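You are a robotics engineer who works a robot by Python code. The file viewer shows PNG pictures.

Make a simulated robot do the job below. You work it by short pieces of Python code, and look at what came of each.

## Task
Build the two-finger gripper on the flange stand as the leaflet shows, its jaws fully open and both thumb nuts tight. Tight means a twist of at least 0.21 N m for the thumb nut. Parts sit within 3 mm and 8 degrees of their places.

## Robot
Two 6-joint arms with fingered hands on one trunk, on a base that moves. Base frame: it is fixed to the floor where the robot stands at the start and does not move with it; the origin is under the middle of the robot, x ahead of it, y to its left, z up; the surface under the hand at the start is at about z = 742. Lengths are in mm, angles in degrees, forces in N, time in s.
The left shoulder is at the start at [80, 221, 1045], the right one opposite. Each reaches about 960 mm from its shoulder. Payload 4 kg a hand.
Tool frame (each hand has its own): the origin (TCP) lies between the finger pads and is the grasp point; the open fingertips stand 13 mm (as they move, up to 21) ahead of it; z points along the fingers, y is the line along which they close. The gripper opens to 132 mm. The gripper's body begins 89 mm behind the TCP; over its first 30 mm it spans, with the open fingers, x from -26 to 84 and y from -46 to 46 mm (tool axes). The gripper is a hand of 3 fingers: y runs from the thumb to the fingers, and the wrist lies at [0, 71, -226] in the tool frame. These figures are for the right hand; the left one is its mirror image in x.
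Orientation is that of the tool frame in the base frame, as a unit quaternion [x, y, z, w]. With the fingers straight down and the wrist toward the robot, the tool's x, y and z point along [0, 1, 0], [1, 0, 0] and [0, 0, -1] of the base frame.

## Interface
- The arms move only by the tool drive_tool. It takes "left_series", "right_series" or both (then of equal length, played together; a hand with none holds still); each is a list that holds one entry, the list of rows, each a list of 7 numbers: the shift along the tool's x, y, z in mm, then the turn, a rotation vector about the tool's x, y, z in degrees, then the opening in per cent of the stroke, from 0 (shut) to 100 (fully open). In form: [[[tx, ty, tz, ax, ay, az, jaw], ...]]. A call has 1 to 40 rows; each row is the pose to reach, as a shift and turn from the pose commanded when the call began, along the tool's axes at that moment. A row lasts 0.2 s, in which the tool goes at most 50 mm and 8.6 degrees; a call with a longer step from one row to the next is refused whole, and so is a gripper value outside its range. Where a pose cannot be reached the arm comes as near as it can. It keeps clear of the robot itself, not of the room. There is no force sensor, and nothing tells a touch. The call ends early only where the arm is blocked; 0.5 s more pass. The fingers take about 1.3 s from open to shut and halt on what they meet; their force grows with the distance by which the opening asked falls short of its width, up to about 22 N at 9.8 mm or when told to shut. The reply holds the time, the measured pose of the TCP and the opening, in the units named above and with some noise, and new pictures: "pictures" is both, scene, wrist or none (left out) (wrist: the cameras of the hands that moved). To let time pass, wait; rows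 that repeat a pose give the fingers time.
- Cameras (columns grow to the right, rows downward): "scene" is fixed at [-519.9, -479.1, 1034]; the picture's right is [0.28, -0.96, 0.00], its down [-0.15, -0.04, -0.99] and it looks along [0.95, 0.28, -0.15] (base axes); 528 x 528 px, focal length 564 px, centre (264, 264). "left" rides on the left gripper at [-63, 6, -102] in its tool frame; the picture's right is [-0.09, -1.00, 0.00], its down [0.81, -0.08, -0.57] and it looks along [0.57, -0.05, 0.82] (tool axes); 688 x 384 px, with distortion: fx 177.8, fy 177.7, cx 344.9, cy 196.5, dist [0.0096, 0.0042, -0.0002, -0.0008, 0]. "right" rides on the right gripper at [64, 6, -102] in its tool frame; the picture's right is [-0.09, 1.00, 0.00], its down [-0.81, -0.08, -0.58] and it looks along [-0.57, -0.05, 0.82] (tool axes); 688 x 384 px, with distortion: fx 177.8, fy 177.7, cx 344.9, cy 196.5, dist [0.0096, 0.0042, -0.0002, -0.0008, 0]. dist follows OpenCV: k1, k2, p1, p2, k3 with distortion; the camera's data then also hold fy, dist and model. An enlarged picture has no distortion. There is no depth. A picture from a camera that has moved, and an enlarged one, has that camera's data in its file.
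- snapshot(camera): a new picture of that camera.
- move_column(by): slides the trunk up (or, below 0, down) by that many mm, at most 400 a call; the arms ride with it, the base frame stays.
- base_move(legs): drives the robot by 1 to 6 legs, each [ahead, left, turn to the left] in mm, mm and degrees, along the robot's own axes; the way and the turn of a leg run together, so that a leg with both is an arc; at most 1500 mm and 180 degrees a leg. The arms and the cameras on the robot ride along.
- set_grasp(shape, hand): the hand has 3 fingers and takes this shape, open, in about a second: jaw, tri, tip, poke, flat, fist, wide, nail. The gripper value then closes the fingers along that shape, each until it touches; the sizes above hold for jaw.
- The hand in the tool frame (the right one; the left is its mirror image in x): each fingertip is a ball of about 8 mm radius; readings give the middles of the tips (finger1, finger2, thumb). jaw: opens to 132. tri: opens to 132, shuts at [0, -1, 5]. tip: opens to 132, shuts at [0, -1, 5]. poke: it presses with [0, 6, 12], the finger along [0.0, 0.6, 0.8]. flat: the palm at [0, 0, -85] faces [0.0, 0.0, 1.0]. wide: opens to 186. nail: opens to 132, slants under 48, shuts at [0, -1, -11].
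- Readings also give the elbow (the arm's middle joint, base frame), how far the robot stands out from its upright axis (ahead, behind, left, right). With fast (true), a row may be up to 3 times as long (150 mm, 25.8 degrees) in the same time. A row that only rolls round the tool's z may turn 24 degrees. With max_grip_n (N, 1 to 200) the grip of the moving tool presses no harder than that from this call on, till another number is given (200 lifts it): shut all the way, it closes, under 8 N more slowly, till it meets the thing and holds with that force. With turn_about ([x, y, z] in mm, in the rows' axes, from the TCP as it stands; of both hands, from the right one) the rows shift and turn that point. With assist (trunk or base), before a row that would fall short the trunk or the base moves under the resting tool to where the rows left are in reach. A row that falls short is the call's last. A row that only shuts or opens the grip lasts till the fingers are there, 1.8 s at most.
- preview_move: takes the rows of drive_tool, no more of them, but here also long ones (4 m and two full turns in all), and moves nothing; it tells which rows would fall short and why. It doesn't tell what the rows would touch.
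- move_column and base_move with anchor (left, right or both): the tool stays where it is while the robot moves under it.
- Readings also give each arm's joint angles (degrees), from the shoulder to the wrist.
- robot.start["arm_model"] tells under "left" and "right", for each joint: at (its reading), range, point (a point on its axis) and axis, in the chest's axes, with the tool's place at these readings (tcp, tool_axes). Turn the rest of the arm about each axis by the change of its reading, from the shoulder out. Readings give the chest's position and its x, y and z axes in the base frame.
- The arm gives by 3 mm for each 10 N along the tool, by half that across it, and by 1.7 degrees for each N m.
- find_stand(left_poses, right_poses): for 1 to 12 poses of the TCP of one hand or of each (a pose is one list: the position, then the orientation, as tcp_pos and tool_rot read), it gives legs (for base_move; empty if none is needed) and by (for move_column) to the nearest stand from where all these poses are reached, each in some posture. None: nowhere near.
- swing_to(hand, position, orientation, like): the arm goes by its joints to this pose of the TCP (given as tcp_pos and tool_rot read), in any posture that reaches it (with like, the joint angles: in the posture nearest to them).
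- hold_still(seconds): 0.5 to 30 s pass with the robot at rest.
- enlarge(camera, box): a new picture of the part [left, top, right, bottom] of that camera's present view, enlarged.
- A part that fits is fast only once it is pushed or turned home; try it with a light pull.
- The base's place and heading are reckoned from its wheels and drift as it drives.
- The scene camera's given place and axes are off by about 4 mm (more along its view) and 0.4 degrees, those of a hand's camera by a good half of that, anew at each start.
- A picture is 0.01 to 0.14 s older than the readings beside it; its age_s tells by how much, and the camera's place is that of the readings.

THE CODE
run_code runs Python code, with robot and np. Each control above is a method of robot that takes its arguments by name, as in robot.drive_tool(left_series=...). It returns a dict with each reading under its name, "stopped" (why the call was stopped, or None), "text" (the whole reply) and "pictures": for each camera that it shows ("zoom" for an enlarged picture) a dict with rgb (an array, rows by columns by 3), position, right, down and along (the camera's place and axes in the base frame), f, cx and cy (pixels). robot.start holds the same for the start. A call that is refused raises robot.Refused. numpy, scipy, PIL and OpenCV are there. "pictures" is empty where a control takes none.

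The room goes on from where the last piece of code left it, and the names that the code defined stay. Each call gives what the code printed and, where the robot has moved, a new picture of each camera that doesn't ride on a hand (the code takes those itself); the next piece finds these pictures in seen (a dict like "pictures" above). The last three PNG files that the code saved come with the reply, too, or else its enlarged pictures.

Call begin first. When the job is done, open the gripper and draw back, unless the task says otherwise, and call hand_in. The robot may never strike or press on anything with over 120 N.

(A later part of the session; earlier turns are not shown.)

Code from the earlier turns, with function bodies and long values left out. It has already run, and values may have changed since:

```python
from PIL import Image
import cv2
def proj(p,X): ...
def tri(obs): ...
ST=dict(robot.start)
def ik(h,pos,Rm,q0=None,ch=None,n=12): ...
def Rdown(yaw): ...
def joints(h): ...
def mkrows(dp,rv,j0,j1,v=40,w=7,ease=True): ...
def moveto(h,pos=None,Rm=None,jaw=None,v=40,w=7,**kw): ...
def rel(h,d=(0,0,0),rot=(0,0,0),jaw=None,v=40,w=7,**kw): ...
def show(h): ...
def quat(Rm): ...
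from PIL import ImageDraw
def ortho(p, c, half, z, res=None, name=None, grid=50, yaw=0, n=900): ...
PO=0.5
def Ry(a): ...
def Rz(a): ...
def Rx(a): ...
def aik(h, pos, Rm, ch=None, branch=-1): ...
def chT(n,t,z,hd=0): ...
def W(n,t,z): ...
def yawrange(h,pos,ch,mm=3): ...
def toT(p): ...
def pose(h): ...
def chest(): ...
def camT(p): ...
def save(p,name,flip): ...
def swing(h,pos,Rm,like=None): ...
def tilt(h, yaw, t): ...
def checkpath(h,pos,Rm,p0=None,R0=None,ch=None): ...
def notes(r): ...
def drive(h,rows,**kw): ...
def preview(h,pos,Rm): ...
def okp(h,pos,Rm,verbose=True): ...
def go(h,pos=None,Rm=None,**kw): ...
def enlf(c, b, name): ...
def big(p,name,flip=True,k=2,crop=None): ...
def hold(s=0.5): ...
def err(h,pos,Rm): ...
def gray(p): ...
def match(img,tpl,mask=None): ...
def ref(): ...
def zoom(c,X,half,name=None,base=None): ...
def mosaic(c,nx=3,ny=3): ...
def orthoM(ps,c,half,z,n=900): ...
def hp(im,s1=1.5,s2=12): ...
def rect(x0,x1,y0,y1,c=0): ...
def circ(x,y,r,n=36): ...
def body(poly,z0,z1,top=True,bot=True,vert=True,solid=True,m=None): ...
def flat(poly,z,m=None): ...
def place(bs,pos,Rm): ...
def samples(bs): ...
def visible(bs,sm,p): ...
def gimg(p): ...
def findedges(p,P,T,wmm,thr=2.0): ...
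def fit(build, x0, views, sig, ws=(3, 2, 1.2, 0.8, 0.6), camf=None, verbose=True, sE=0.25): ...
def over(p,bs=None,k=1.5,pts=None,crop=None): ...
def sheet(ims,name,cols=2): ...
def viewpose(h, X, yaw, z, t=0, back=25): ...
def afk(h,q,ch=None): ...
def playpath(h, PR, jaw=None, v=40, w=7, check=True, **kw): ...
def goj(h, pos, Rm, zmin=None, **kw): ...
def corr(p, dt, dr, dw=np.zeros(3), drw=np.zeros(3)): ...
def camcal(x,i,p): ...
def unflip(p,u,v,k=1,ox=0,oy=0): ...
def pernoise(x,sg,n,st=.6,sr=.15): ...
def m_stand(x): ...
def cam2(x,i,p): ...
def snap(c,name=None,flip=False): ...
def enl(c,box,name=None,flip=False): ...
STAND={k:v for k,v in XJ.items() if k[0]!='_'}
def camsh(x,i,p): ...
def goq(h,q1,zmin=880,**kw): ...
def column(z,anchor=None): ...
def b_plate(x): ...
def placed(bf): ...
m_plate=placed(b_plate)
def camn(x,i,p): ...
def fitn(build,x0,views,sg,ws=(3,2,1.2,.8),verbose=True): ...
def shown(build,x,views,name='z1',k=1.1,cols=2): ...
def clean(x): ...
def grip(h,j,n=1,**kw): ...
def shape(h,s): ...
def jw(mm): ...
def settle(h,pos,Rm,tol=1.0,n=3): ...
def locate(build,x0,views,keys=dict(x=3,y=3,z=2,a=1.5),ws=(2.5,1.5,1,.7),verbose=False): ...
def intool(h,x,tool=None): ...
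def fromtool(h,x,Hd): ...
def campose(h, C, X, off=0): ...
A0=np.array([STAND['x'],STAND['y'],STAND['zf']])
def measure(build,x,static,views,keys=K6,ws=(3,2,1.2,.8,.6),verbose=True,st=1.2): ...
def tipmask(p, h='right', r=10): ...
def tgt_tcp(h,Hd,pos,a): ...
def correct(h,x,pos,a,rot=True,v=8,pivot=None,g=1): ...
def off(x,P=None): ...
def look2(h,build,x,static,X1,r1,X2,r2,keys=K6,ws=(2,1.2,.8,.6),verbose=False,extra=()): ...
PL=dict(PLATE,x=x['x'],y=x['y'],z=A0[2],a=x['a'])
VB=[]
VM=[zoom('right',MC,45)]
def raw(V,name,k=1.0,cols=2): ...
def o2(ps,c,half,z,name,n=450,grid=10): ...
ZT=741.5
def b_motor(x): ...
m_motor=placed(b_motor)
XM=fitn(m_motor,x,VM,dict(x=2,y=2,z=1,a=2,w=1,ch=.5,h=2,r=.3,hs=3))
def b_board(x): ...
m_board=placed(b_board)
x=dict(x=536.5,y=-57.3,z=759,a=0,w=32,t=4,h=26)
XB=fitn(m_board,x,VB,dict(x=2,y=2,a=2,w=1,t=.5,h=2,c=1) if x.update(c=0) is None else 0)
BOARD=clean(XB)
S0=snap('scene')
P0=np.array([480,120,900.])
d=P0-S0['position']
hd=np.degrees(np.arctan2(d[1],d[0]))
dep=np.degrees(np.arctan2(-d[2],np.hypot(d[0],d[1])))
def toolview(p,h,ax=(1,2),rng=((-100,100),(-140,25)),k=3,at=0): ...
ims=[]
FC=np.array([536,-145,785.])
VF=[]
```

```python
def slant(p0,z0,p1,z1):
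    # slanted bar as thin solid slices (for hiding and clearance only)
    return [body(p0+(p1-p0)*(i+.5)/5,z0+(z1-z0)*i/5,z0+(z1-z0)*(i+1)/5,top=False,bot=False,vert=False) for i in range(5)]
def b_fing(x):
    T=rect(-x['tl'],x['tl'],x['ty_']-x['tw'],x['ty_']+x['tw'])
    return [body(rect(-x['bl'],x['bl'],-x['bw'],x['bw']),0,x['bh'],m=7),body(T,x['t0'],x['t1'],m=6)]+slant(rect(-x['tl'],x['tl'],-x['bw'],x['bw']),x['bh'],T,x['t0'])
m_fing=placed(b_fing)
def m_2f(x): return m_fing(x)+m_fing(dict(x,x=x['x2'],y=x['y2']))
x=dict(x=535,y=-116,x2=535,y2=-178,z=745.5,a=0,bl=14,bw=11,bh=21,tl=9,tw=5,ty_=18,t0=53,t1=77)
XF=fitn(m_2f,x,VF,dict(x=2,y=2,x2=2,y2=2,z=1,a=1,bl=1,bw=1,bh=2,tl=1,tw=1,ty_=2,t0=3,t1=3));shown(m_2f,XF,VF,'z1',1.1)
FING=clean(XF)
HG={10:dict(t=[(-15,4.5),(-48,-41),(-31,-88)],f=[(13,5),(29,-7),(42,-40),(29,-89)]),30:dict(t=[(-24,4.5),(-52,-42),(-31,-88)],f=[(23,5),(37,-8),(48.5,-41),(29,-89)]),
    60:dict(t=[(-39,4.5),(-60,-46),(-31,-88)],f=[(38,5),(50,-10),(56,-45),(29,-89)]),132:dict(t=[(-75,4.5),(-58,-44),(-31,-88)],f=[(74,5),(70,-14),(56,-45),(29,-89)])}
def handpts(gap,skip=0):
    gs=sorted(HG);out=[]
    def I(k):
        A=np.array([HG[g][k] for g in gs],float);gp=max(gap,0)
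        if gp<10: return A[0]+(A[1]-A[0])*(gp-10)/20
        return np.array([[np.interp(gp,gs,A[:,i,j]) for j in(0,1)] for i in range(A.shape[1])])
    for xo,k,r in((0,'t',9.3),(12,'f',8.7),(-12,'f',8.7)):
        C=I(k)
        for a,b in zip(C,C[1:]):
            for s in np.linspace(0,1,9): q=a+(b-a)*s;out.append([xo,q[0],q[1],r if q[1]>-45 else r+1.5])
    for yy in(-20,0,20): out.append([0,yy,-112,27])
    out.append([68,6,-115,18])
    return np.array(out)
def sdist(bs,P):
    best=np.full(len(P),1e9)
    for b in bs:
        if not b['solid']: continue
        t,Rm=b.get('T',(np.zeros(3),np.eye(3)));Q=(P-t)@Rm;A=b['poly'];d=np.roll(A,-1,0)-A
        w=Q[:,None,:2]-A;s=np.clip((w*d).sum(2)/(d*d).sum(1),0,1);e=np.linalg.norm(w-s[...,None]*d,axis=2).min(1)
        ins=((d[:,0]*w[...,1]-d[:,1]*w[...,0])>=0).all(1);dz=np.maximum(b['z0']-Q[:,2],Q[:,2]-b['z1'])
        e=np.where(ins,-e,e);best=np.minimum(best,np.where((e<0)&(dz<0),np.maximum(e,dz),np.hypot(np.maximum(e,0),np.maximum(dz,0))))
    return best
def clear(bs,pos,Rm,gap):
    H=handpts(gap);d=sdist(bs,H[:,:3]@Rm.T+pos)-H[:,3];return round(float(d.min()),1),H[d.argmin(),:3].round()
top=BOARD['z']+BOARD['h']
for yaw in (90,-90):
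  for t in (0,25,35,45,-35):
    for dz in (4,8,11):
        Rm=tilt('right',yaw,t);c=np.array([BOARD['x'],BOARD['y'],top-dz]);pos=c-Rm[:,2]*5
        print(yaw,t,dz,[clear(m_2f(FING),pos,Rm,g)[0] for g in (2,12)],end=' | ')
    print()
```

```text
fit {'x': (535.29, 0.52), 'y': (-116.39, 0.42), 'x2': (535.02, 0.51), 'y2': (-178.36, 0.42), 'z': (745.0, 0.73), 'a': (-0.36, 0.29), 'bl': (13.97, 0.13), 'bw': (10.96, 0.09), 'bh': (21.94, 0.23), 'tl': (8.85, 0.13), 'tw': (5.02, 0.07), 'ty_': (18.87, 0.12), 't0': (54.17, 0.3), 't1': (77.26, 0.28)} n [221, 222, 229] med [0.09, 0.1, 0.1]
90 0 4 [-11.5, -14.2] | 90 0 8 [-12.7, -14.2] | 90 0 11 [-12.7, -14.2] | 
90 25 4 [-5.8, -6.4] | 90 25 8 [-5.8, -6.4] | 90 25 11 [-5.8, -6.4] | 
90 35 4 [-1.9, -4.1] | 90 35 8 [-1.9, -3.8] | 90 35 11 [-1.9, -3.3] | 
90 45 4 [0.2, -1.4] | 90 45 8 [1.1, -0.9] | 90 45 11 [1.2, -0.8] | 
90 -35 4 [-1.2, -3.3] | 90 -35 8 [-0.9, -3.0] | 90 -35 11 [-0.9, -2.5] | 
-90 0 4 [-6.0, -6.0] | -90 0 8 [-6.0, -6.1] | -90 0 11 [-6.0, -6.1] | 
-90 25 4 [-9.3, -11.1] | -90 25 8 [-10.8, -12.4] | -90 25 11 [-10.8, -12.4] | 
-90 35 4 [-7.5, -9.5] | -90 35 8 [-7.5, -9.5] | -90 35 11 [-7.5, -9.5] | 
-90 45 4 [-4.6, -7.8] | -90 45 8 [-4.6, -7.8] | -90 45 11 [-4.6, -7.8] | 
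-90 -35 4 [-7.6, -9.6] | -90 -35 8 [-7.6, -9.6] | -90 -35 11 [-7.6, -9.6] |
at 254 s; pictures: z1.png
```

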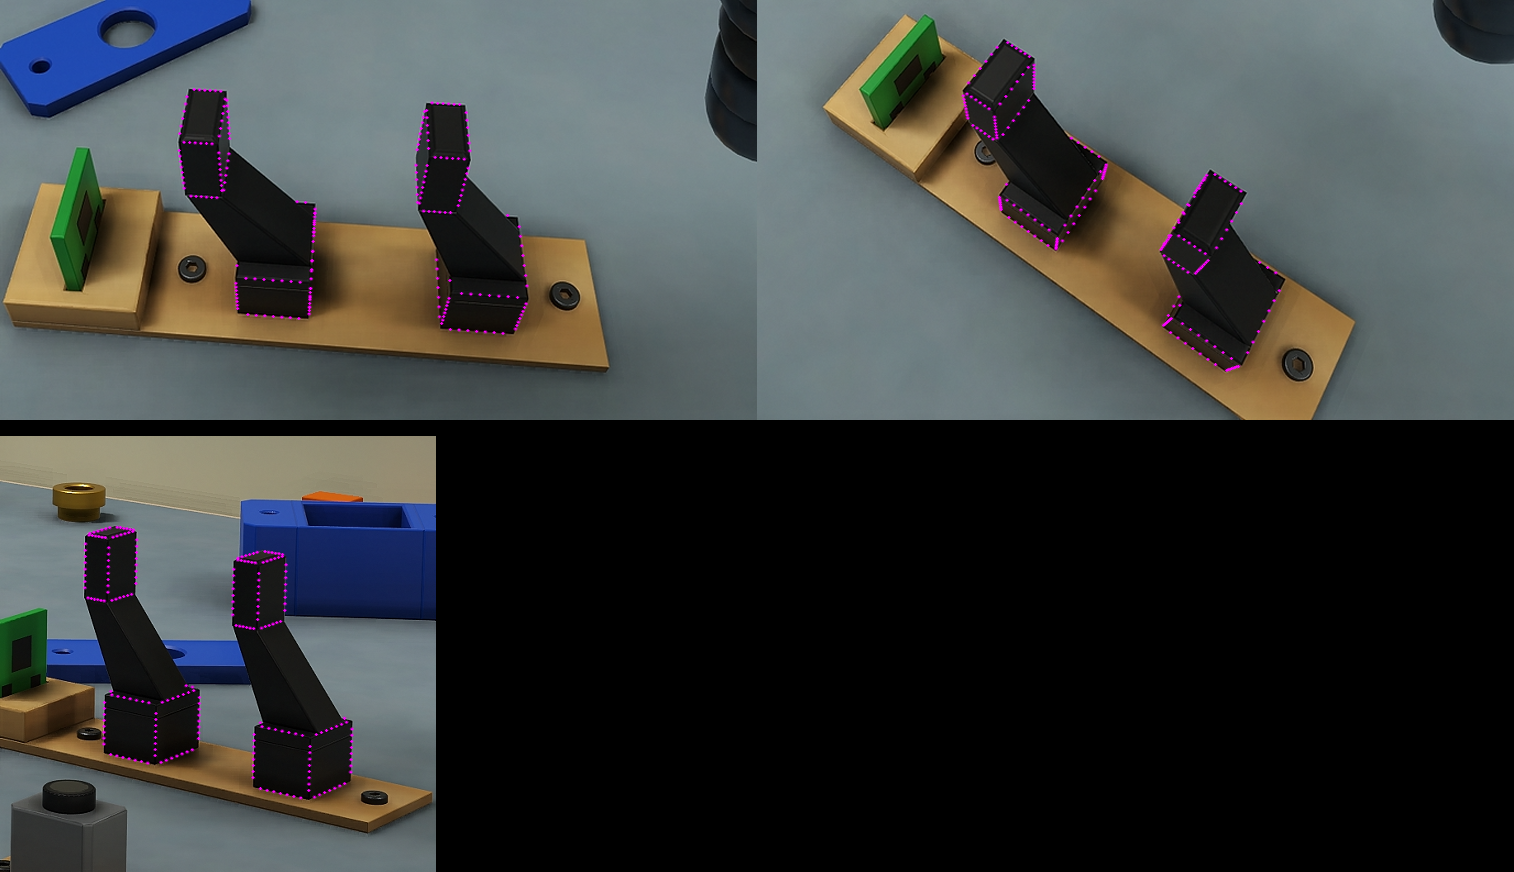

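```python
PL.update(x=A0[0]-.05,y=A0[1]-.3,a=-0.3)
def inP(x,y,z): return np.array([PL['x'],PL['y'],A0[2]])+Rz(PL['a'])@np.array([x,y,z],float)
for t in (45,50):
  for sh_ in (-3,-5):
    Rm=tilt('right',90,t);c=np.array([BOARD['x']+sh_,BOARD['y'],top-11.5]);pos=c-Rm[:,2]*5
    print(t,sh_,[clear(m_2f(FING),pos,Rm,g) for g in (2,12)],aik('right',pos,Rm)[:2])
    c=inP(sh_,-22.8,8+41-11.5);pos=c-Rm[:,2]*5
    print('   stand',[clear(m_plate(PL),pos+[0,0,dz],Rm,g) for g in (2,12) for dz in (0,10)],aik('right',pos,Rm)[:2])
Rm=tilt('right',90,45)
print(okp('right',[480,-40,860],Rm),okp('right',[410,220,900],Rm))
```

```text
45 -3 [(3.4, array([  0., -29., -18.])), (1.9, array([  0., -32., -18.]))] (array([  20.12,  -12.05,    0.  ,   58.76, -103.91,  -25.94,    0.17]), np.float64(53.94517217544514))
   stand [(-0.5, array([-12.,  36., -58.])), (-0.1, array([ 12.,  33., -23.])), (1.6, array([-12.,  38., -58.])), (2.9, array([ 12.,  36., -24.]))] (array([-75.47, -11.32,   0.  ,  66.05, -43.2 , -95.22,  15.63]), np.float64(19.783450441258267))
45 -5 [(5.1, array([  0., -29., -18.])), (3.7, array([  0., -28., -13.]))] (array([  20.33,  -12.31,    0.  ,   58.96, -104.23,  -25.8 ,    0.36]), np.float64(53.69057517165494))
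   stand [(-1.0, array([ 12.,  33., -23.])), (-1.0, array([ 12.,  33., -23.])), (1.9, array([-12.,  38., -58.])), (1.9, array([ 12.,  35., -19.]))] (array([-75.98, -11.39,   0.  ,  66.1 , -42.88, -95.49,  15.93]), np.float64(19.511053492816487))
50 -3 [(4.8, array([  0., -29., -18.])), (3.4, array([  0., -32., -18.]))] (array([  21.65,  -11.26,    0.  ,   54.14, -121.39,  -27.09,   19.83]), np.float64(42.606277892076534))
   stand [(-0.6, array([ 12.,  33., -23.])), (-0.6, array([ 12.,  33., -23.])), (2.6, array([-12.,  38., -58.])), (2.6, array([ 12.,  36., -24.]))] (array([-78.91,  -9.76,   0.  ,  61.29, -44.35, -96.07,  22.72]), np.float64(18.928956882833475))
50 -5 [(6.4, array([  0., -29., -18.])), (4.9, array([  0., -28., -13.]))] (array([  21.9 ,  -11.51,    0.  ,   54.34, -121.82,  -26.97,   20.1 ]), np.float64(42.17968032200251))
   stand [(-1.4, array([ 12.,  33., -23.])), (-1.4, array([ 12.,  33., -23.])), (1.6, array([ 12.,  35., -19.])), (1.6, array([ 12.,  35., -19.]))] (array([-79.43,  -9.81,   0.  ,  61.34, -44.  , -96.35,  23.01]), np.float64(18.652419230747682))
right hand would fall short: row 8, 9, 10 (row 8: the arm would meet the robot's body; short by 5.0 mm and 3.0 degrees; no clear posture reaches the last pose from here; it does with the base 71.0 mm ahead and 71.0 to the left; it does with the tool turned by [-10.0, 4.0, -11.0] degrees about the base axes; with assist the robot looks for a place from which the rows are in reach)
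False True
at 254 s; pictures: scene
```

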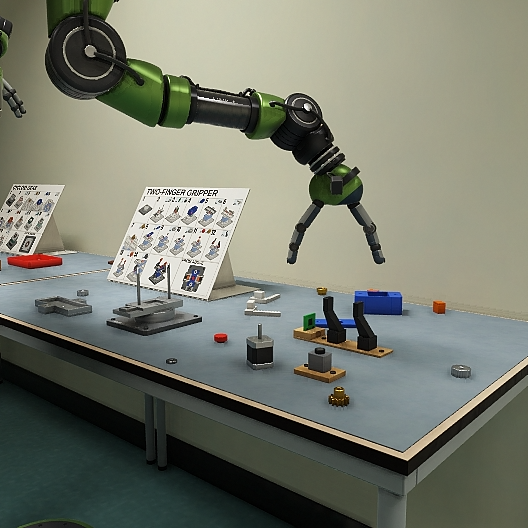

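```python
for t in (42,45,50):
  for sh_ in (-3,-5):
    Rm=tilt('right',-90,t);c=inP(-sh_,-22.8,8+41-11.5);pos=c-Rm[:,2]*5
    print(t,sh_,[clear(m_plate(PL),pos+[0,0,dz],Rm,g)[0] for g in (2,12) for dz in (0,10)],[aik('right',pos,Rm,(np.r_[chest()[0][:2],zc],np.eye(3)))[:2] for zc in (1520,)])
Rm=tilt('right',90,45)
for z in (780,800,830,860,900):
    print(z,aik('right',[528,-57,z],Rm)[0],okp('right',[528,-57,z],Rm,False))
```

```text
42 -3 [5.7, 6.5, 6.8, 7.8] [(array([-11.15,   7.74,   0.  ,  57.98,  47.39, -96.32, 108.97]), np.float64(18.681438979206632))]
42 -5 [5.3, 5.3, 7.0, 7.0] [(array([-11.09,   8.1 ,   0.  ,  57.51,  47.35, -96.28, 108.85]), np.float64(18.716026078429053))]
45 -3 [6.0, 6.0, 7.7, 7.7] [(array([-10.91,  10.33,   0.  ,  52.9 ,  47.81, -96.97, 108.99]), np.float64(18.02571169919551))]
45 -5 [4.4, 4.4, 6.2, 6.2] [(array([-10.85,  10.71,   0.  ,  52.38,  47.76, -96.92, 108.85]), np.float64(18.08414472891174))]
50 -3 [4.6, 4.6, 6.4, 6.4] [(array([-10.55,  15.42,   0.  ,  42.57,  48.34, -97.33, 108.22]), np.float64(17.673717322899833))]
50 -5 [3.1, 3.1, 5.1, 5.1] [(array([-10.49,  15.89,   0.  ,  41.86,  48.29, -97.2 , 108.01]), np.float64(17.799839129363676))]
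780 [  20.24  -12.5     0.     59.56 -103.32  -25.77   -0.58] True
800 [ 20.24 -15.37   0.    66.67 -94.5  -25.11 -10.34] True
830 [ 20.25 -18.93   0.    75.94 -82.35 -25.26 -23.77] True
860 [ 20.26 -21.87   0.    84.09 -71.82 -26.43 -35.46] True
900 [ 20.27 -25.06   0.    93.81 -60.45 -29.07 -48.3 ] True
at 254 s; pictures: scene
```

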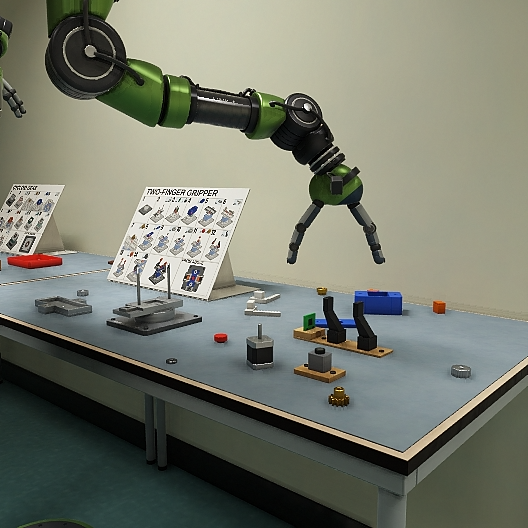

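```python
Rg=tilt('right',90+BOARD['a'],45);cg=np.array([BOARD['x']-3.8,BOARD['y']+1,top-11]);pg=cg-Rg[:,2]*5
print([clear(m_2f(FING),pg+[0,0,dz],Rg,14)[0] for dz in (0,10,20,30,40,50)])
go('right',pg+[0,0,110],Rg,jaw=jw(14));go('right',pg+[0,0,55],Rg,v=15);print(settle('right',pg+[0,0,55],Rg))
go('right',pg+[0,0,22],Rg,v=8);print(settle('right',pg+[0,0,22],Rg),ST['right_finger_gap'])
def tipsW(h):
    p,Rc=pose(h);return np.array(ST[h+'_fingertips'])@Rc.T+p
ST_B=m_board(BOARD)+m_2f(FING)
def regview(static,views,ws=(2,1.2,.8)):
    x={};sg={}
    for i,p in enumerate(views):
        for k in 'xyz': x[f'_{i}{k}']=0;sg[f'_{i}{k}']=1.2
    x=fit(lambda y:static,x,views,sg,ws=ws,camf=camn,verbose=False)
    return x,[np.array([x[f'_{i}{k}'] for k in 'xyz']) for i in range(len(views))]
vs=[tipmask(zoom('right',[535,-75,790],50)),tipmask(zoom('scene',[535,-75,800],60))]
x,sh=regview(ST_B,vs);print(sh,tipsW('right')+sh[0]-[BOARD['x'],BOARD['y'],top]);shown(lambda y:ST_B,x,vs,k=1.3)
```

```text
[2.9, 1.2, 1.0, 1.0, 2.4, 7.2]
(array([-0.32,  0.05, -1.22]), array([-0.1 ,  0.08, -0.04]))
(array([ 2.06,  0.36, -0.12]), array([ 0.2 , -0.33,  0.06])) 14.6
[array([ 1.65, -0.76, -0.91]), array([-0.53,  1.43, -0.03])] [[-12.08  14.77   0.21]
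 [  4.85  14.96  18.78]
 [ -4.58 -16.03  10.39]]
at 263 s; pictures: scene, z1.png
```

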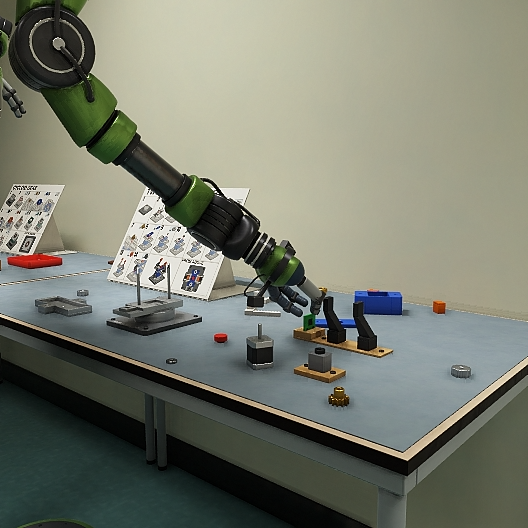

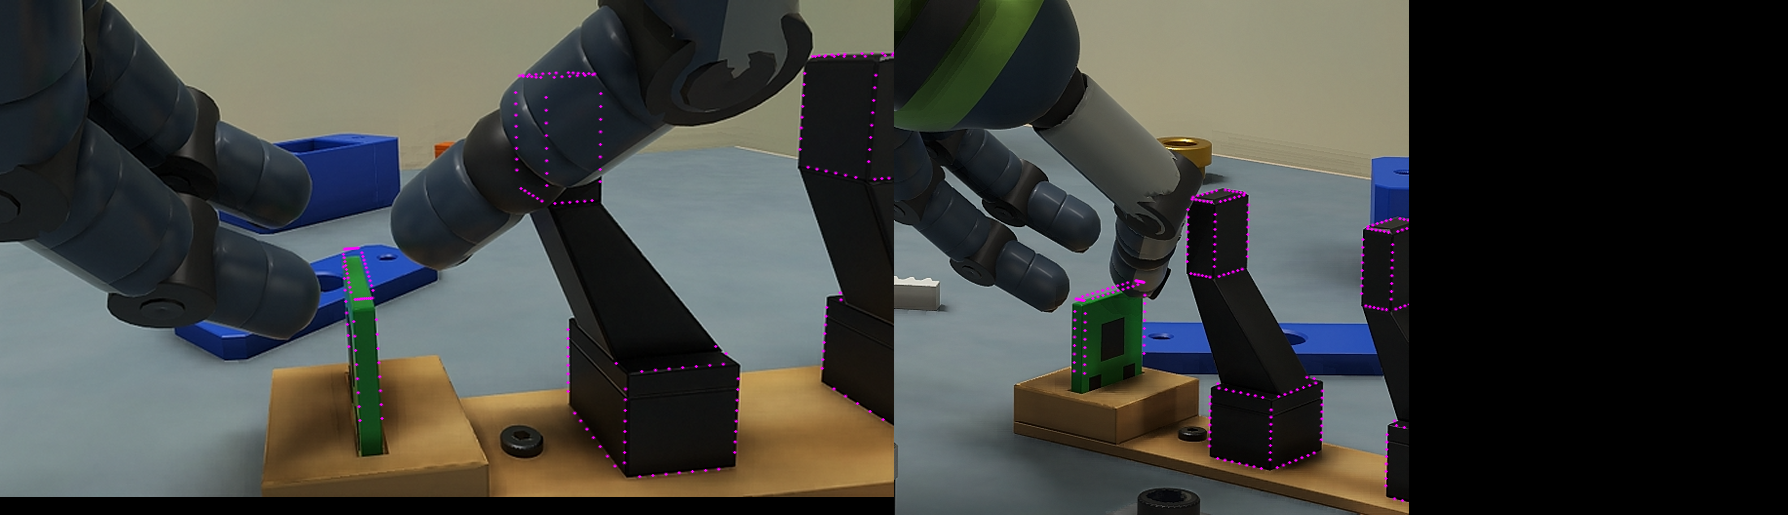

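```python
xb,f=measure(m_board,BOARD,m_2f(FING),vs,dict(x=1.5,y=1.5,z=1.5,a=1));shv=np.array([xb['_0x'],xb['_0y'],xb['_0z']])
topc=np.array([xb['x'],xb['y'],xb['z']+xb['h']]);T=tipsW('right')+shv-topc;print(T)
d=np.array([-3.8,0,-10.3])-np.array([(T[0,0]+T[1,0])/2,(T[0,1]+T[1,1]+2*T[2,1])/4,(T[0,2]+T[1,2])/2]);print(d)
rel('right',d,v=5)
vs=[tipmask(zoom('right',[535,-75,780],50)),tipmask(zoom('scene',[535,-75,790],60))]
xb,f=measure(m_board,xb,m_2f(FING),vs,dict(x=.5,y=.5,z=.5,a=1));shv=np.array([xb['_0x'],xb['_0y'],xb['_0z']])
print(tipsW('right')+shv-topc);shown(f,xb,vs,k=1.3)
```

```text
fit {'x': (535.41, 0.47), 'y': (-56.4, 0.27), 'z': (757.48, 0.22), 'a': (-0.1, 0.47)} n [168, 205] med [0.1, 0.1]
  cam shifts [array([ 0.93, -0.29, -0.57]), array([-0.72,  1.4 , -0.  ])]
[[-12.31  14.55   2.07]
 [  4.63  14.75  20.64]
 [ -4.81 -16.24  12.25]]
[  0.04   0.79 -21.66]
fit {'x': (535.33, 0.36), 'y': (-56.4, 0.21), 'z': (757.49, 0.25), 'a': (-0.01, 0.55)} n [175, 178] med [0.08, 0.12]
  cam shifts [array([-0.85,  0.07, -1.24]), array([-0.69,  1.37,  0.07])]
[[-11.71  16.2  -18.82]
 [  6.22  16.34  -1.25]
 [ -3.15 -14.68  -9.61]]
at 264 s; pictures: scene, z1.png
```

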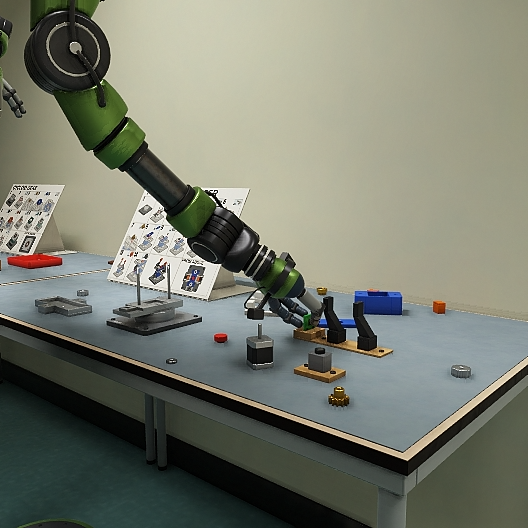

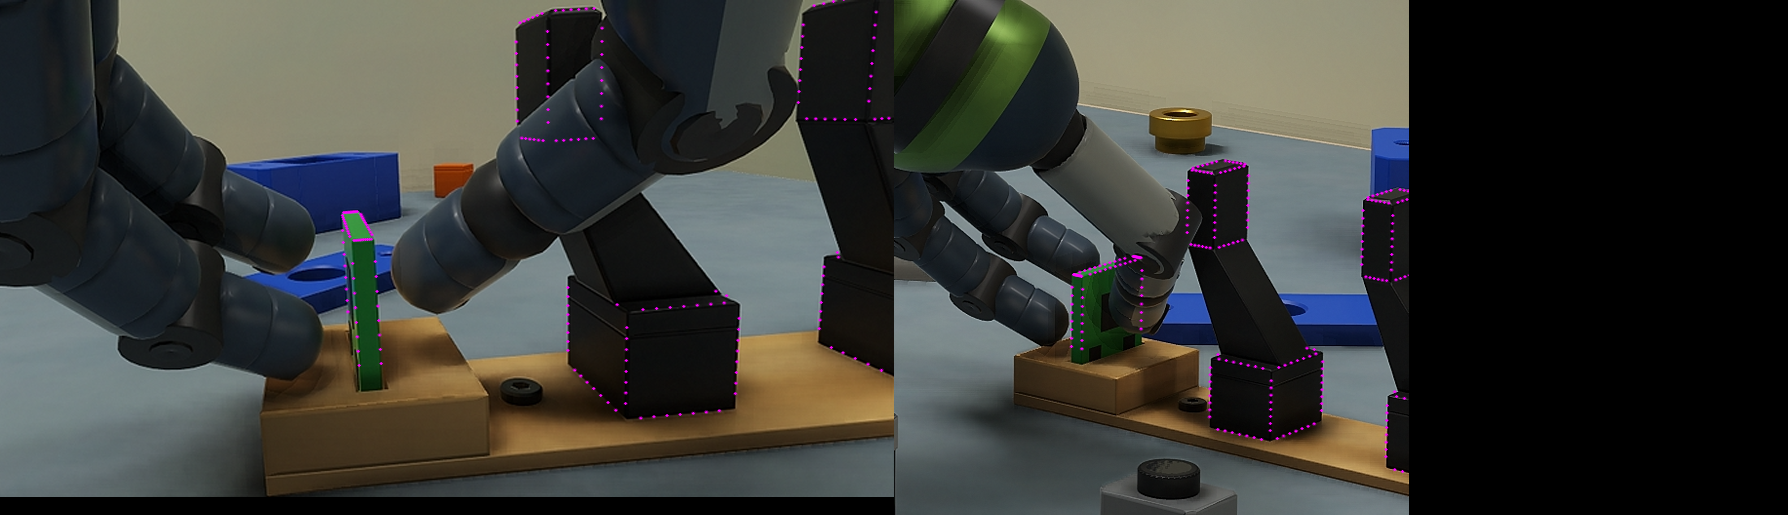

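```python
rel('right',[-.5,-.7,-1.6],v=3)
grip('right',0,3,max_grip_n=12);print(ST['right_finger_gap'],ST['right_fingertips'])
rel('right',[0,0,8],v=3);print(pose('right')[0]);rel('right',[0,0,12],v=4);print(pose('right')[0],ST['right_finger_gap'],ST['right_fingertips'])
vs=[tipmask(zoom('right',[535,-65,790],45)),tipmask(zoom('scene',[535,-75,790],60))]
raw(vs,'z1',1.3)
```

```text
2.7 [[11.3, 8.2, 4.7], [-11.6, 7.6, 5.1], [0.3, -8.7, 3.1]]
[527.46 -56.12 785.3 ]
[527.86 -57.25 797.1 ] 2.7 [[11.3, 8.2, 4.7], [-11.8, 5.9, 5.0], [-0.2, -9.5, 3.1]]
at 269 s; pictures: scene, z1.png
```

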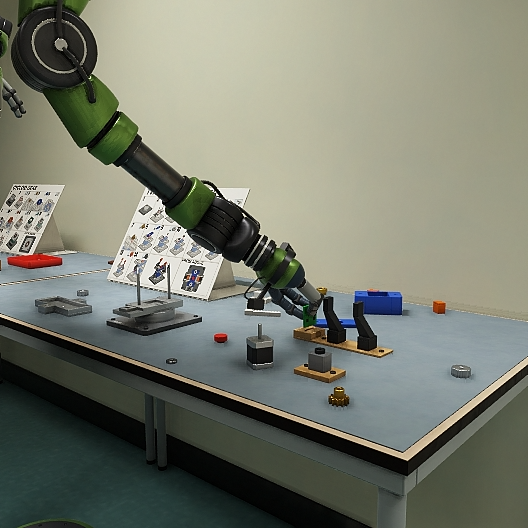

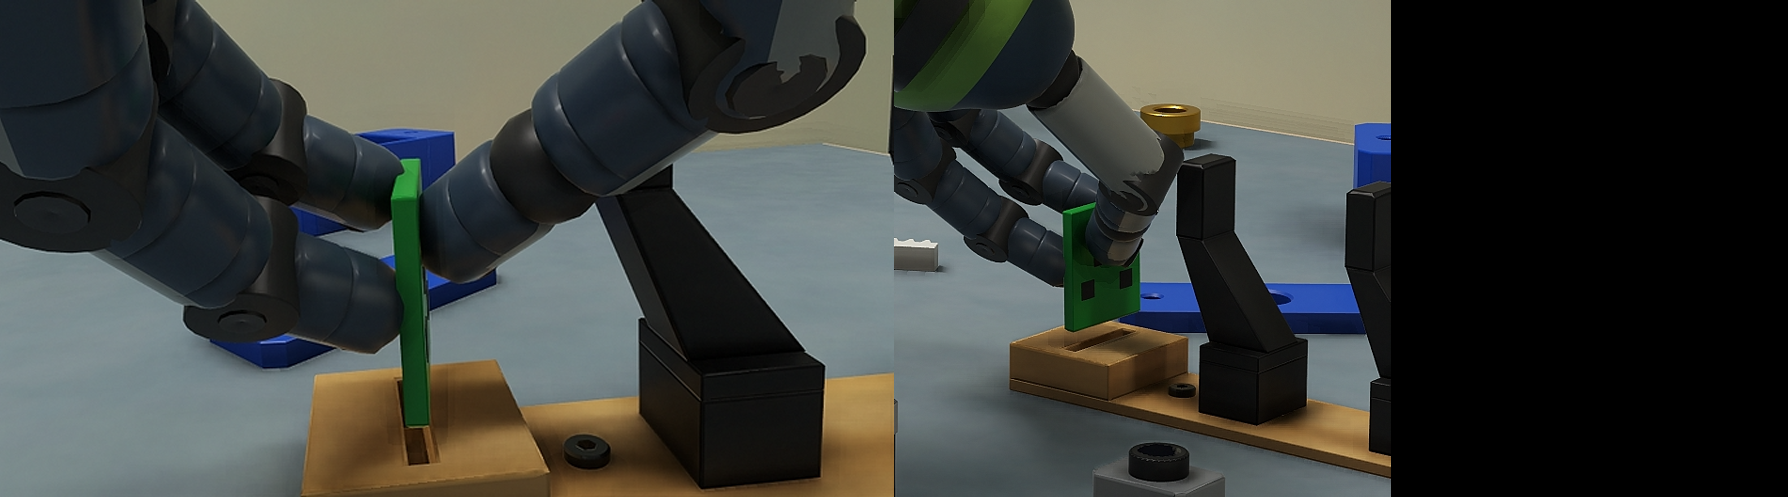

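```python
def b_board(x): return [body(rect(-x['w']/2,x['w']/2,-x['t']/2,x['t']/2),0,x['h'])]
m_board=placed(b_board)
x=dict(x=535.3,y=-56.8,z=764.5,a=0,b=0,c=-2,w=31.8,t=4,h=40)
x,f=measure(m_board,x,m_2f(FING),vs,dict(x=1.5,y=1.5,z=2,a=2,b=2,c=3,h=2));shown(f,x,vs,k=1.3)
def heldfrom(h,x,i=0):
    p,Rc=pose(h);p=p+np.array([x.get(f'_{i}{k}',0) for k in 'xyz']);return intool(h,x,(p,Rc))
HB=heldfrom('right',x);BOARD=clean(x);print(HB)
rel('right',[-4,15,12],v=8);rel('right',[0,20,70],v=15)
Rt=Rz(180)@tilt('right',90,45)
print(aik('right',*pose('right'))[0],aik('right',[440,150,960],Rt))
q0=aik('right',[480,60,980],tilt('right',90,30))[0];q1=aik('right',[470,120,960],Rt)[0]
for s in np.linspace(0,1,9): p,Rm=afk('right',q0+(q1-q0)*s);print(p,Rm[:,2])
```

```text
fit {'x': (535.23, 0.7), 'y': (-56.43, 0.47), 'z': (763.03, 0.33), 'a': (-0.65, 1.18), 'b': (0.02, 1.19), 'c': (-2.04, 1.91), 'h': (40.0, 2.0)} n [75, 187] med [0.08, 0.1]
  cam shifts [array([-0.14,  0.41, -1.09]), array([-0.73,  1.37,  0.08])]
(array([17.88,  0.48, 28.71]), array([[-0.71,  0.02, -0.7 ],
       [-0.01,  1.  ,  0.03],
       [ 0.7 ,  0.03, -0.71]]))
[  9.35 -25.19   0.    89.74 -68.69 -36.75 -33.52] (array([  -0.06,    4.76,    0.  ,   76.96,   46.72, -116.81,  116.  ]), np.float64(-1.8127579950169093), array([ 266.34,   76.52, 1205.81]))
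[479.97  60.05 980.01] [ 0.5   0.   -0.87]
[504.54  72.28 954.95] [ 0.58  0.02 -0.81]
[523.24  72.62 932.97] [ 0.61 -0.06 -0.79]
[531.11  67.38 911.98] [ 0.55 -0.19 -0.81]
[526.63  64.22 894.21] [ 0.39 -0.3  -0.87]
[512.32  68.81 885.08] [ 0.14 -0.34 -0.93]
[493.77  82.48 890.74] [-0.16 -0.29 -0.94]
[477.75 101.81 915.51] [-0.46 -0.16 -0.87]
[469.97 120.05 960.01] [-0.71  0.   -0.71]
at 272 s; pictures: scene, z1.png
```

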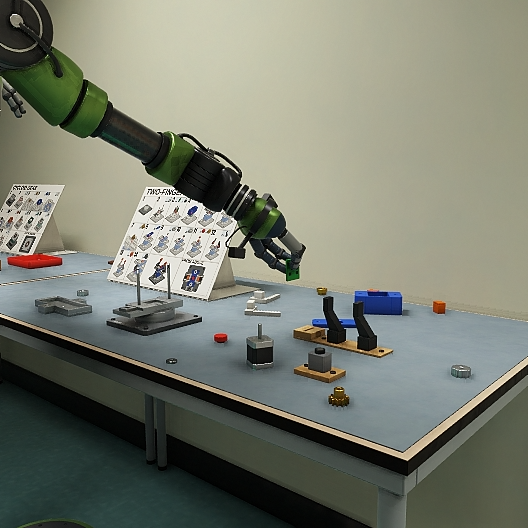

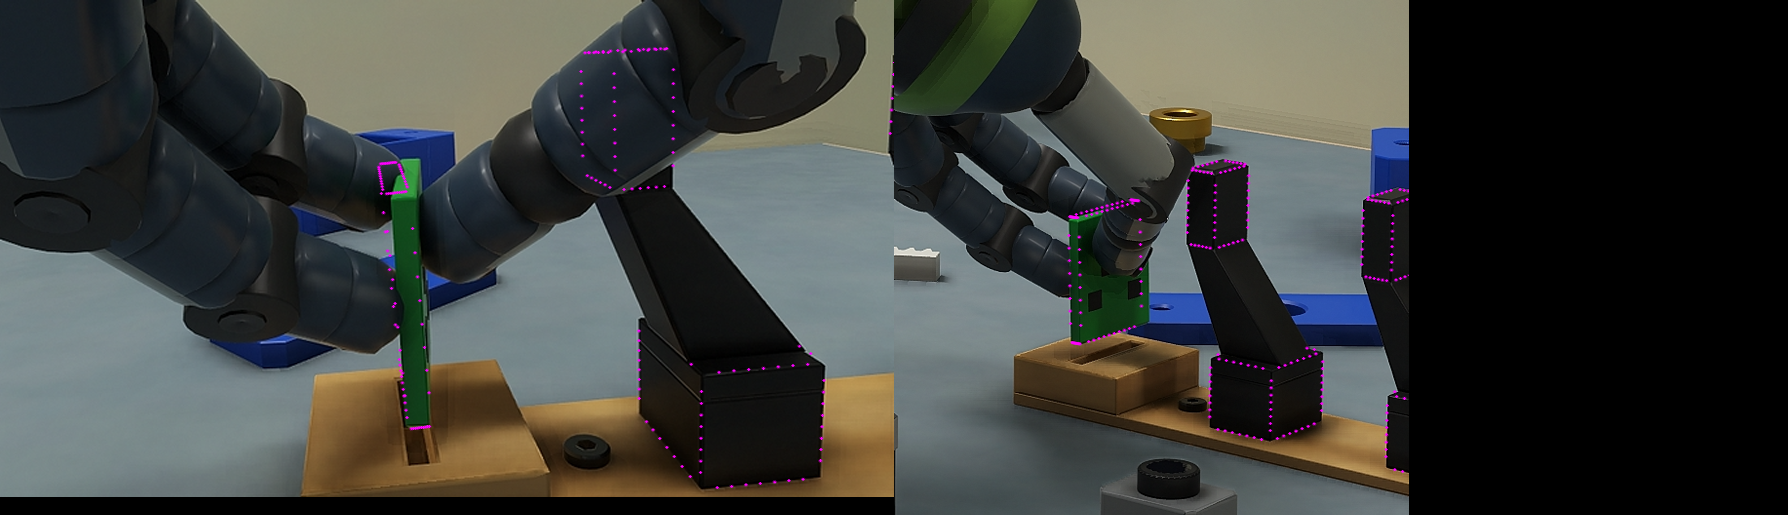

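```python
_vis0=visible
def visible(bs,sm,p):
    vis=_vis0(bs,sm,p)
    if 'occ' in p:
        idx=np.where(vis)[0];P=sm[0][idx];V=p['position']-P;L=np.linalg.norm(V,axis=1);V=V/L[:,None]
        C=p['occ'][:,:3];r=p['occ'][:,3];Wv=C[None]-P[:,None];s=(Wv*V[:,None]).sum(2);d2=(Wv**2).sum(2)-s**2
        vis[idx[((d2<r**2)&(s>-2)&(s<L[:,None])).any(1)]]=False
    return vis
def occ(h,tool=None,ft=None):
    t,Rc=tool or pose(h);ft=np.array(ft if ft is not None else ST[h+'_fingertips'],float)
    gap=(ft[0,1]+ft[1,1])/2-ft[2,1]-17;H=handpts(gap)[:-4]
    if ST[h+'_shape']=='nail' and gap<55: H[:,2]-=np.clip((H[:,2]+88)/93,0,1)*16;H[:,1]*=1+.2*np.sin(np.clip((H[:,2]+88)/77,0,1)*np.pi);H[:,3]+=1
    return np.c_[H[:,:3]@Rc.T+t,H[:,3]+.5]
def tipmask(p,h='right'):
    p['occ']=np.vstack([occ('right'),occ('left')]);return p
for p in vs: p.pop('mask');p['occ']=occ('right',vs[0]['tool'])
x=dict(x=535.3,y=-56.6,z=763,a=-4,b=0,c=1,w=31.8,t=4,h=40.5)
x,f=measure(m_board,x,m_2f(FING),vs,dict(x=1.5,y=1.5,z=2,a=3,b=2,c=3,h=2));shown(f,x,vs,k=1.3)
tl=vs[0]['tool'];HB=intool('right',x,(tl[0]+[x['_0x'],x['_0y'],x['_0z']],tl[1]));BOARD=clean(x)
```

```text
fit {'x': (535.65, 0.55), 'y': (-57.34, 0.34), 'z': (763.45, 0.26), 'a': (-6.24, 0.68), 'b': (-2.39, 0.58), 'c': (0.96, 0.53), 'h': (39.69, 0.31)} n [126, 218] med [0.08, 0.1]
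  cam shifts [array([-0.23,  0.49, -0.96]), array([-0.77,  1.36,  0.05])]
at 272 s; pictures: z1.png
```

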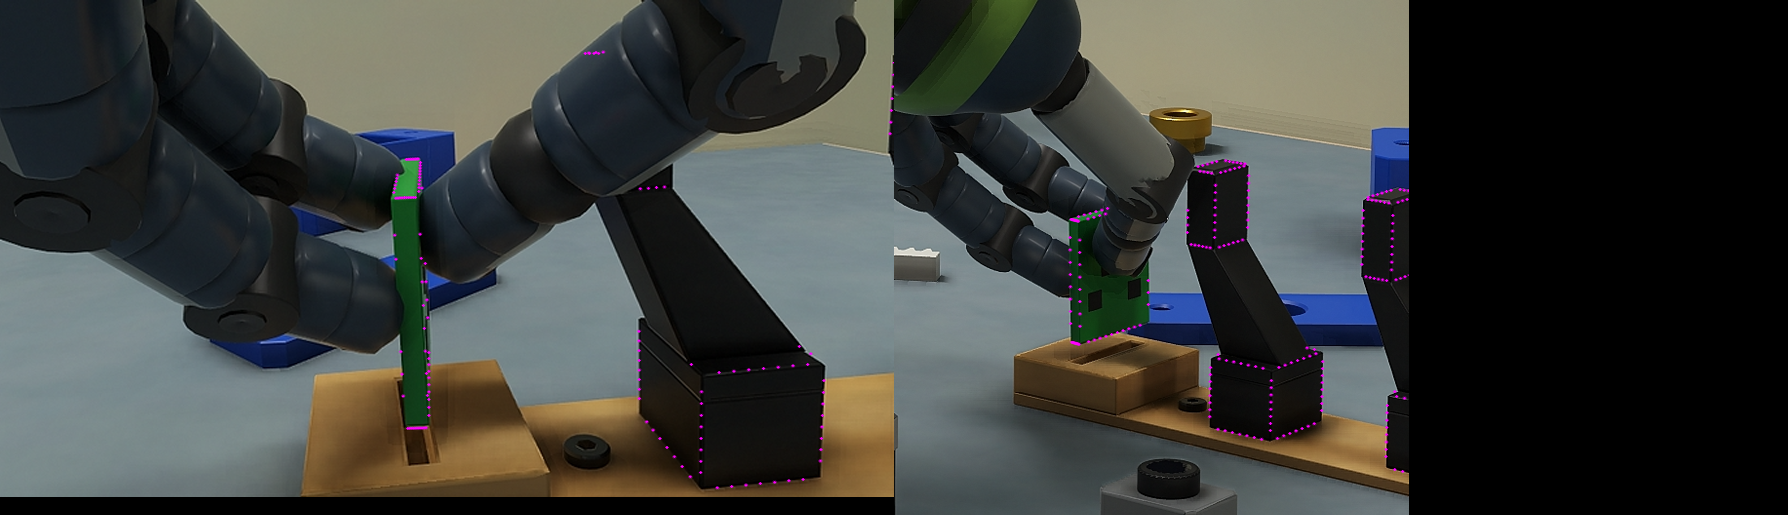

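```python
pB,RB=tgt_tcp('right',HB,inP(0,-22.8,8),PL['a']+180);print(pB,RB[:,2],[clear(m_plate(PL),pB+[0,0,dz],RB,g)[0] for g in (2,10) for dz in (0,20)])
for zc in (1577,1550,1520): print(zc,[round(aik('right',pB+d,RB,(np.r_[chest()[0][:2],zc],np.eye(3)))[1],1) for d in ([0,0,0],[0,0,40],[0,-80,60],[20,-120,90])])
go('right',[490,60,960],tilt('right',90,30))
column(1550)
goj('right',pB+[20,-120,80],RB,zmin=820);show('right');print(ST['right_fingertips'])
```

```text
[424.2  220.   811.53] [-0.67 -0.06 -0.74] [6.6, 9.9, 7.6, 11.3]
1577 [np.float64(18.1), np.float64(19.3), np.float64(8.2), np.float64(0.8)]
1550 [np.float64(22.0), np.float64(14.7), np.float64(3.8), np.float64(-3.5)]
1520 [np.float64(16.3), np.float64(10.4), np.float64(-0.5), np.float64(-7.8)]
Traceback (most recent call last):
  File "code61", line 6, in <module>
    goj('right',pB+[20,-120,80],RB,zmin=820);show('right');print(ST['right_fingertips'])
    ~~~^^^^^^^^^^^^^^^^^^^^^^^^^^^^^^^^^^^^^
  File "code29", line 32, in goj
    if m<1: raise Exception(f'target bad {m} {q1}')
            ^^^^^^^^^^^^^^^^^^^^^^^^^^^^^^^^^^^^^^^
Exception: target bad -1.5593349519746624 [   5.02    7.84    0.     66.34   37.93 -116.56   99.37]
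at 274 s; pictures: scene
```

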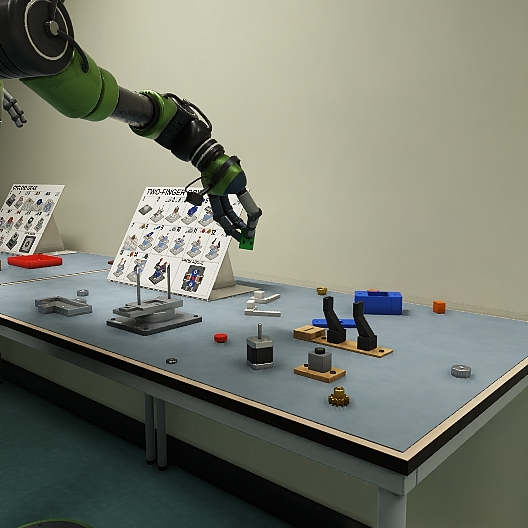

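```python
column(1575)
goj('right',pB+[30,-110,95],Ry(-12)@RB,zmin=830);show('right');print(ST['right_fingertips'])
go('right',pB+[0,-70,45],RB,v=20)
for dy in (-70,-50,-30,-15,0): print(clear(m_plate(PL),pB+[0,dy,20],RB,2)[0],end=' ')
go('right',pB+[0,-40,22],RB,v=15);print(settle('right',pB+[0,-40,22],RB))
ST_=m_stand(STAND)+m_plate(PL)
x=fromtool('right',BOARD,HB)
x,f,vs=look2('right',m_board,x,ST_,A0+[0,-30,30],60,A0+[0,-20,35],70,ws=(3,2,1.2,.8),verbose=True);shown(f,x,vs,k=1.3)
```

```text
goj box [454.  60. 872.] [532. 110. 957.] tilt 39
right [452.54 109.86 905.2 ] yaw -84.2 z [-0.504, -0.059, -0.862] gap 2.6 q [   4.     1.1    0.    79.1   37.4 -111.5   95.9] t 282.0
[[12.3, 8.2, 5.7], [-12.2, 6.1, 4.1], [0.3, -9.9, 3.0]]
33.0 13.6 -2.4 -0.7 9.9 (array([ 0.63, -0.38, -0.17]), array([-0.  , -0.38,  0.03]))
fit {'x': (415.87, 0.39), 'y': (181.35, 0.29), 'z': (798.78, 0.16), 'a': (179.15, 0.72), 'b': (-0.84, 0.52), 'c': (0.27, 0.5)} n [356, 452] med [0.17, 0.12]
  cam shifts [array([-0.36, -1.34, -1.16]), array([-0.06,  0.03, -0.07])]
at 286 s; pictures: scene, z1.png
```

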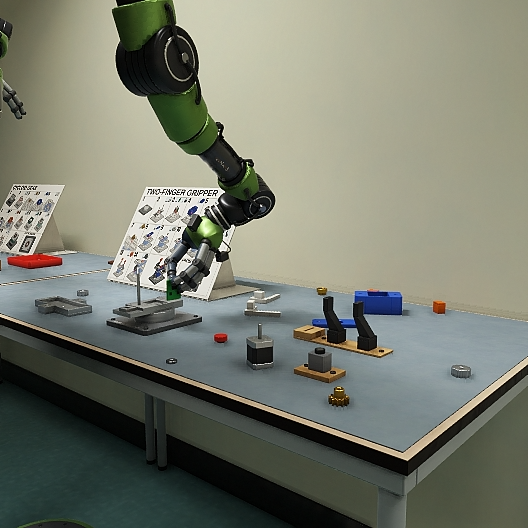

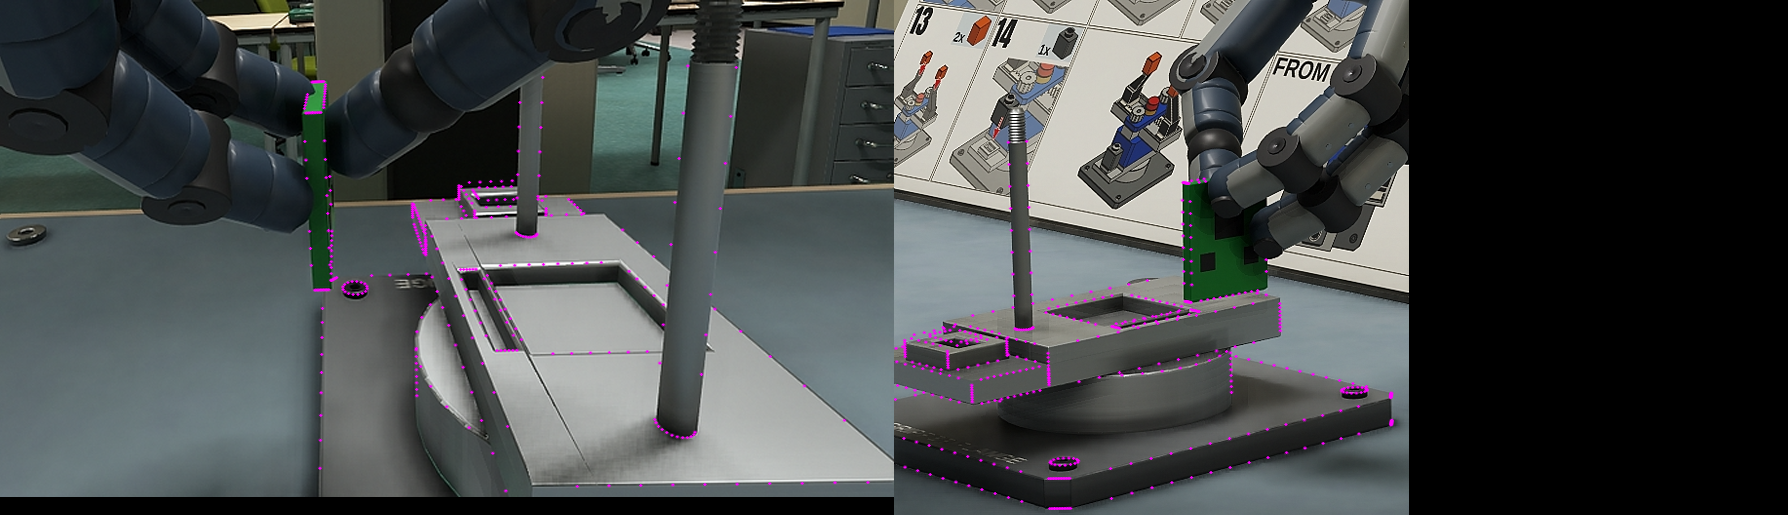

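```python
PL['ch']=14;ST_=m_stand(STAND)+m_plate(PL)
def pathclear(bs,pts,Rm,gap):
    return [min(clear(bs,a+(b-a)*s,Rm,gap)[0] for s in np.linspace(0,1,12)) for a,b in zip(pts,pts[1:])]
pts=[pB+d for d in np.array([[0,-40,22],[0,-40,50],[0,0,50],[0,0,12]])];print(pathclear(m_plate(PL),pts,RB,2))
TB=inP(0,-22.8,8)
x=correct('right',x,TB+[0,-40,50],PL['a']+180,v=12);x=correct('right',x,TB+[0,0,50],PL['a']+180,v=12);x=correct('right',x,TB+[0,0,12],PL['a']+180,v=8)
LK=lambda x,**k: look2('right',m_board,x,ST_,A0+[0,-20,28],45,A0+[0,-15,30],60,**k)
x,f,vs=LK(x,ws=(3,2,1.2,.8));print(off(x,TB))
x=correct('right',x,TB+[0,0,8],PL['a']+180,v=4)
x,f,vs=LK(x);print(off(x,TB));shown(f,x,vs,k=1.3)
```

```text
[5.4, 15.6, 9.0]
(array([-1.57,  1.43, 12.9 ]), array([178.84,   0.6 ,  -0.63]))
(array([ 1.02, -0.53,  6.91]), array([180.57,  -0.1 ,   0.23]))
at 291 s; pictures: scene, z1.png
```

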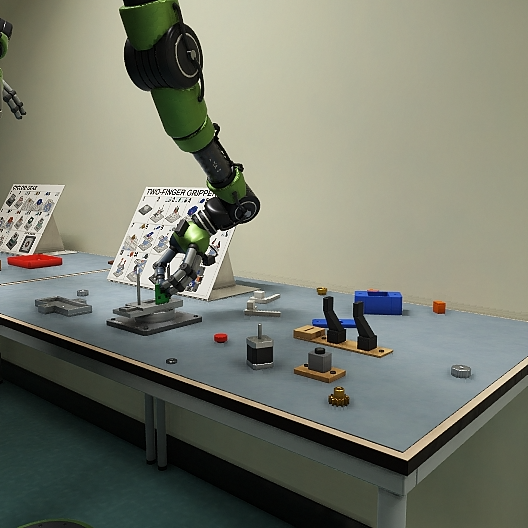

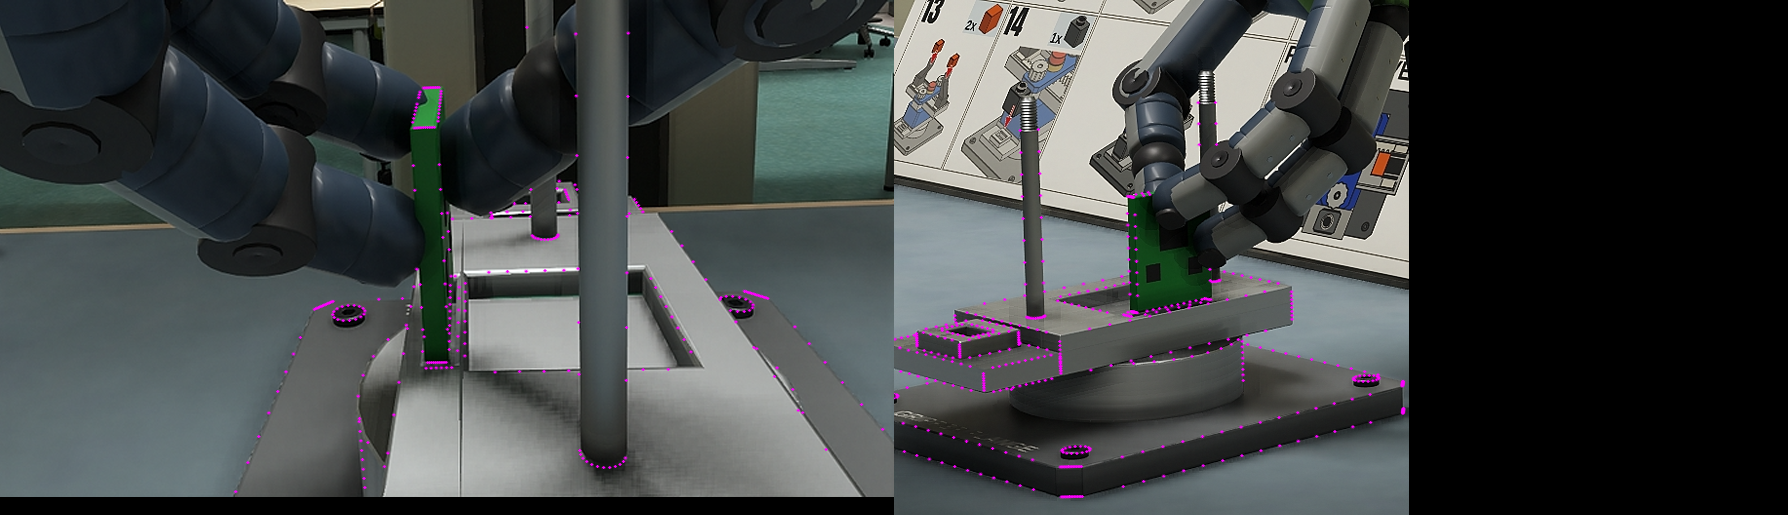

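```python
def servo(h,x,LK,T,dz,a,tol=.45,atol=.8,n=5,g=.75,rot=True,name='z1'):
    for i in range(n):
        e,an=off(x,T);ea=np.array([(an[0]-a+180)%360-180,an[1],an[2]])
        if np.hypot(e[0],e[1])<tol and (not rot or np.abs(ea).max()<atol) and abs(e[2]-dz)<1.5: break
        gg=1 if np.hypot(e[0],e[1])>2.5 else g
        x=correct(h,x,T+np.array([e[0]*(1-gg),e[1]*(1-gg),dz]),a,rot=rot and np.abs(ea).max()>atol*.7,v=5,g=g)
        x,f,vs=LK(x);print('servo',*off(x,T));LAST[:]=[f,x,vs]
    return x
LAST=[]
def down(h,x,LK,T,steps,g=.5,v=3,zmin=0):
    for dz in steps:
        e,_=off(x,T);rel(h,[-e[0]*g,-e[1]*g,-dz],v=v);z0=x['z'];x=dict(x,z=max(T[2]+zmin,x['z']-dz*.7))
        x,f,vs=LK(x,ws=(2.5,1.5,1,.7,.6));print('down',dz,*off(x,T),'tcp',pose(h)[0],'gap',ST[h+'_finger_gap']);LAST[:]=[f,x,vs]
        if z0-x['z']<dz*.3 and dz>=2.5: print('stalled');break
    return x
def showlast(name='z1',k=1.2): shown(*LAST,name=name,k=k)
x=servo('right',x,LK,TB,7.5,PL['a']+180)
x=down('right',x,LK,TB,[3,3,3]);showlast()
```

```text
servo [0.37 0.67 6.73] [180.13   0.01   0.03]
servo [ 0.13 -0.68  8.01] [-179.93    0.08    0.22]
servo [-0.52 -0.18  7.47] [-181.15   -1.1     0.44]
servo [-0.27 -0.45  7.87] [178.62  -0.15   0.1 ]
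servo [-0.66  0.14  7.41] [179.11  -0.06  -0.27]
down 3 [ 0.66 -0.19  5.28] [179.55   0.15   0.15] tcp [425.9  220.35 817.9 ] gap 3.5
down 3 [ 0.16 -0.38  1.32] [179.39   0.87  -0.22] tcp [424.8  218.65 815.2 ] gap 3.4
down 3 [ 0.34 -0.13  0.43] [179.47   0.18  -0.06] tcp [425.47 220.82 812.6 ] gap 2.8
stalled
at 298 s; pictures: scene, z1.png
```

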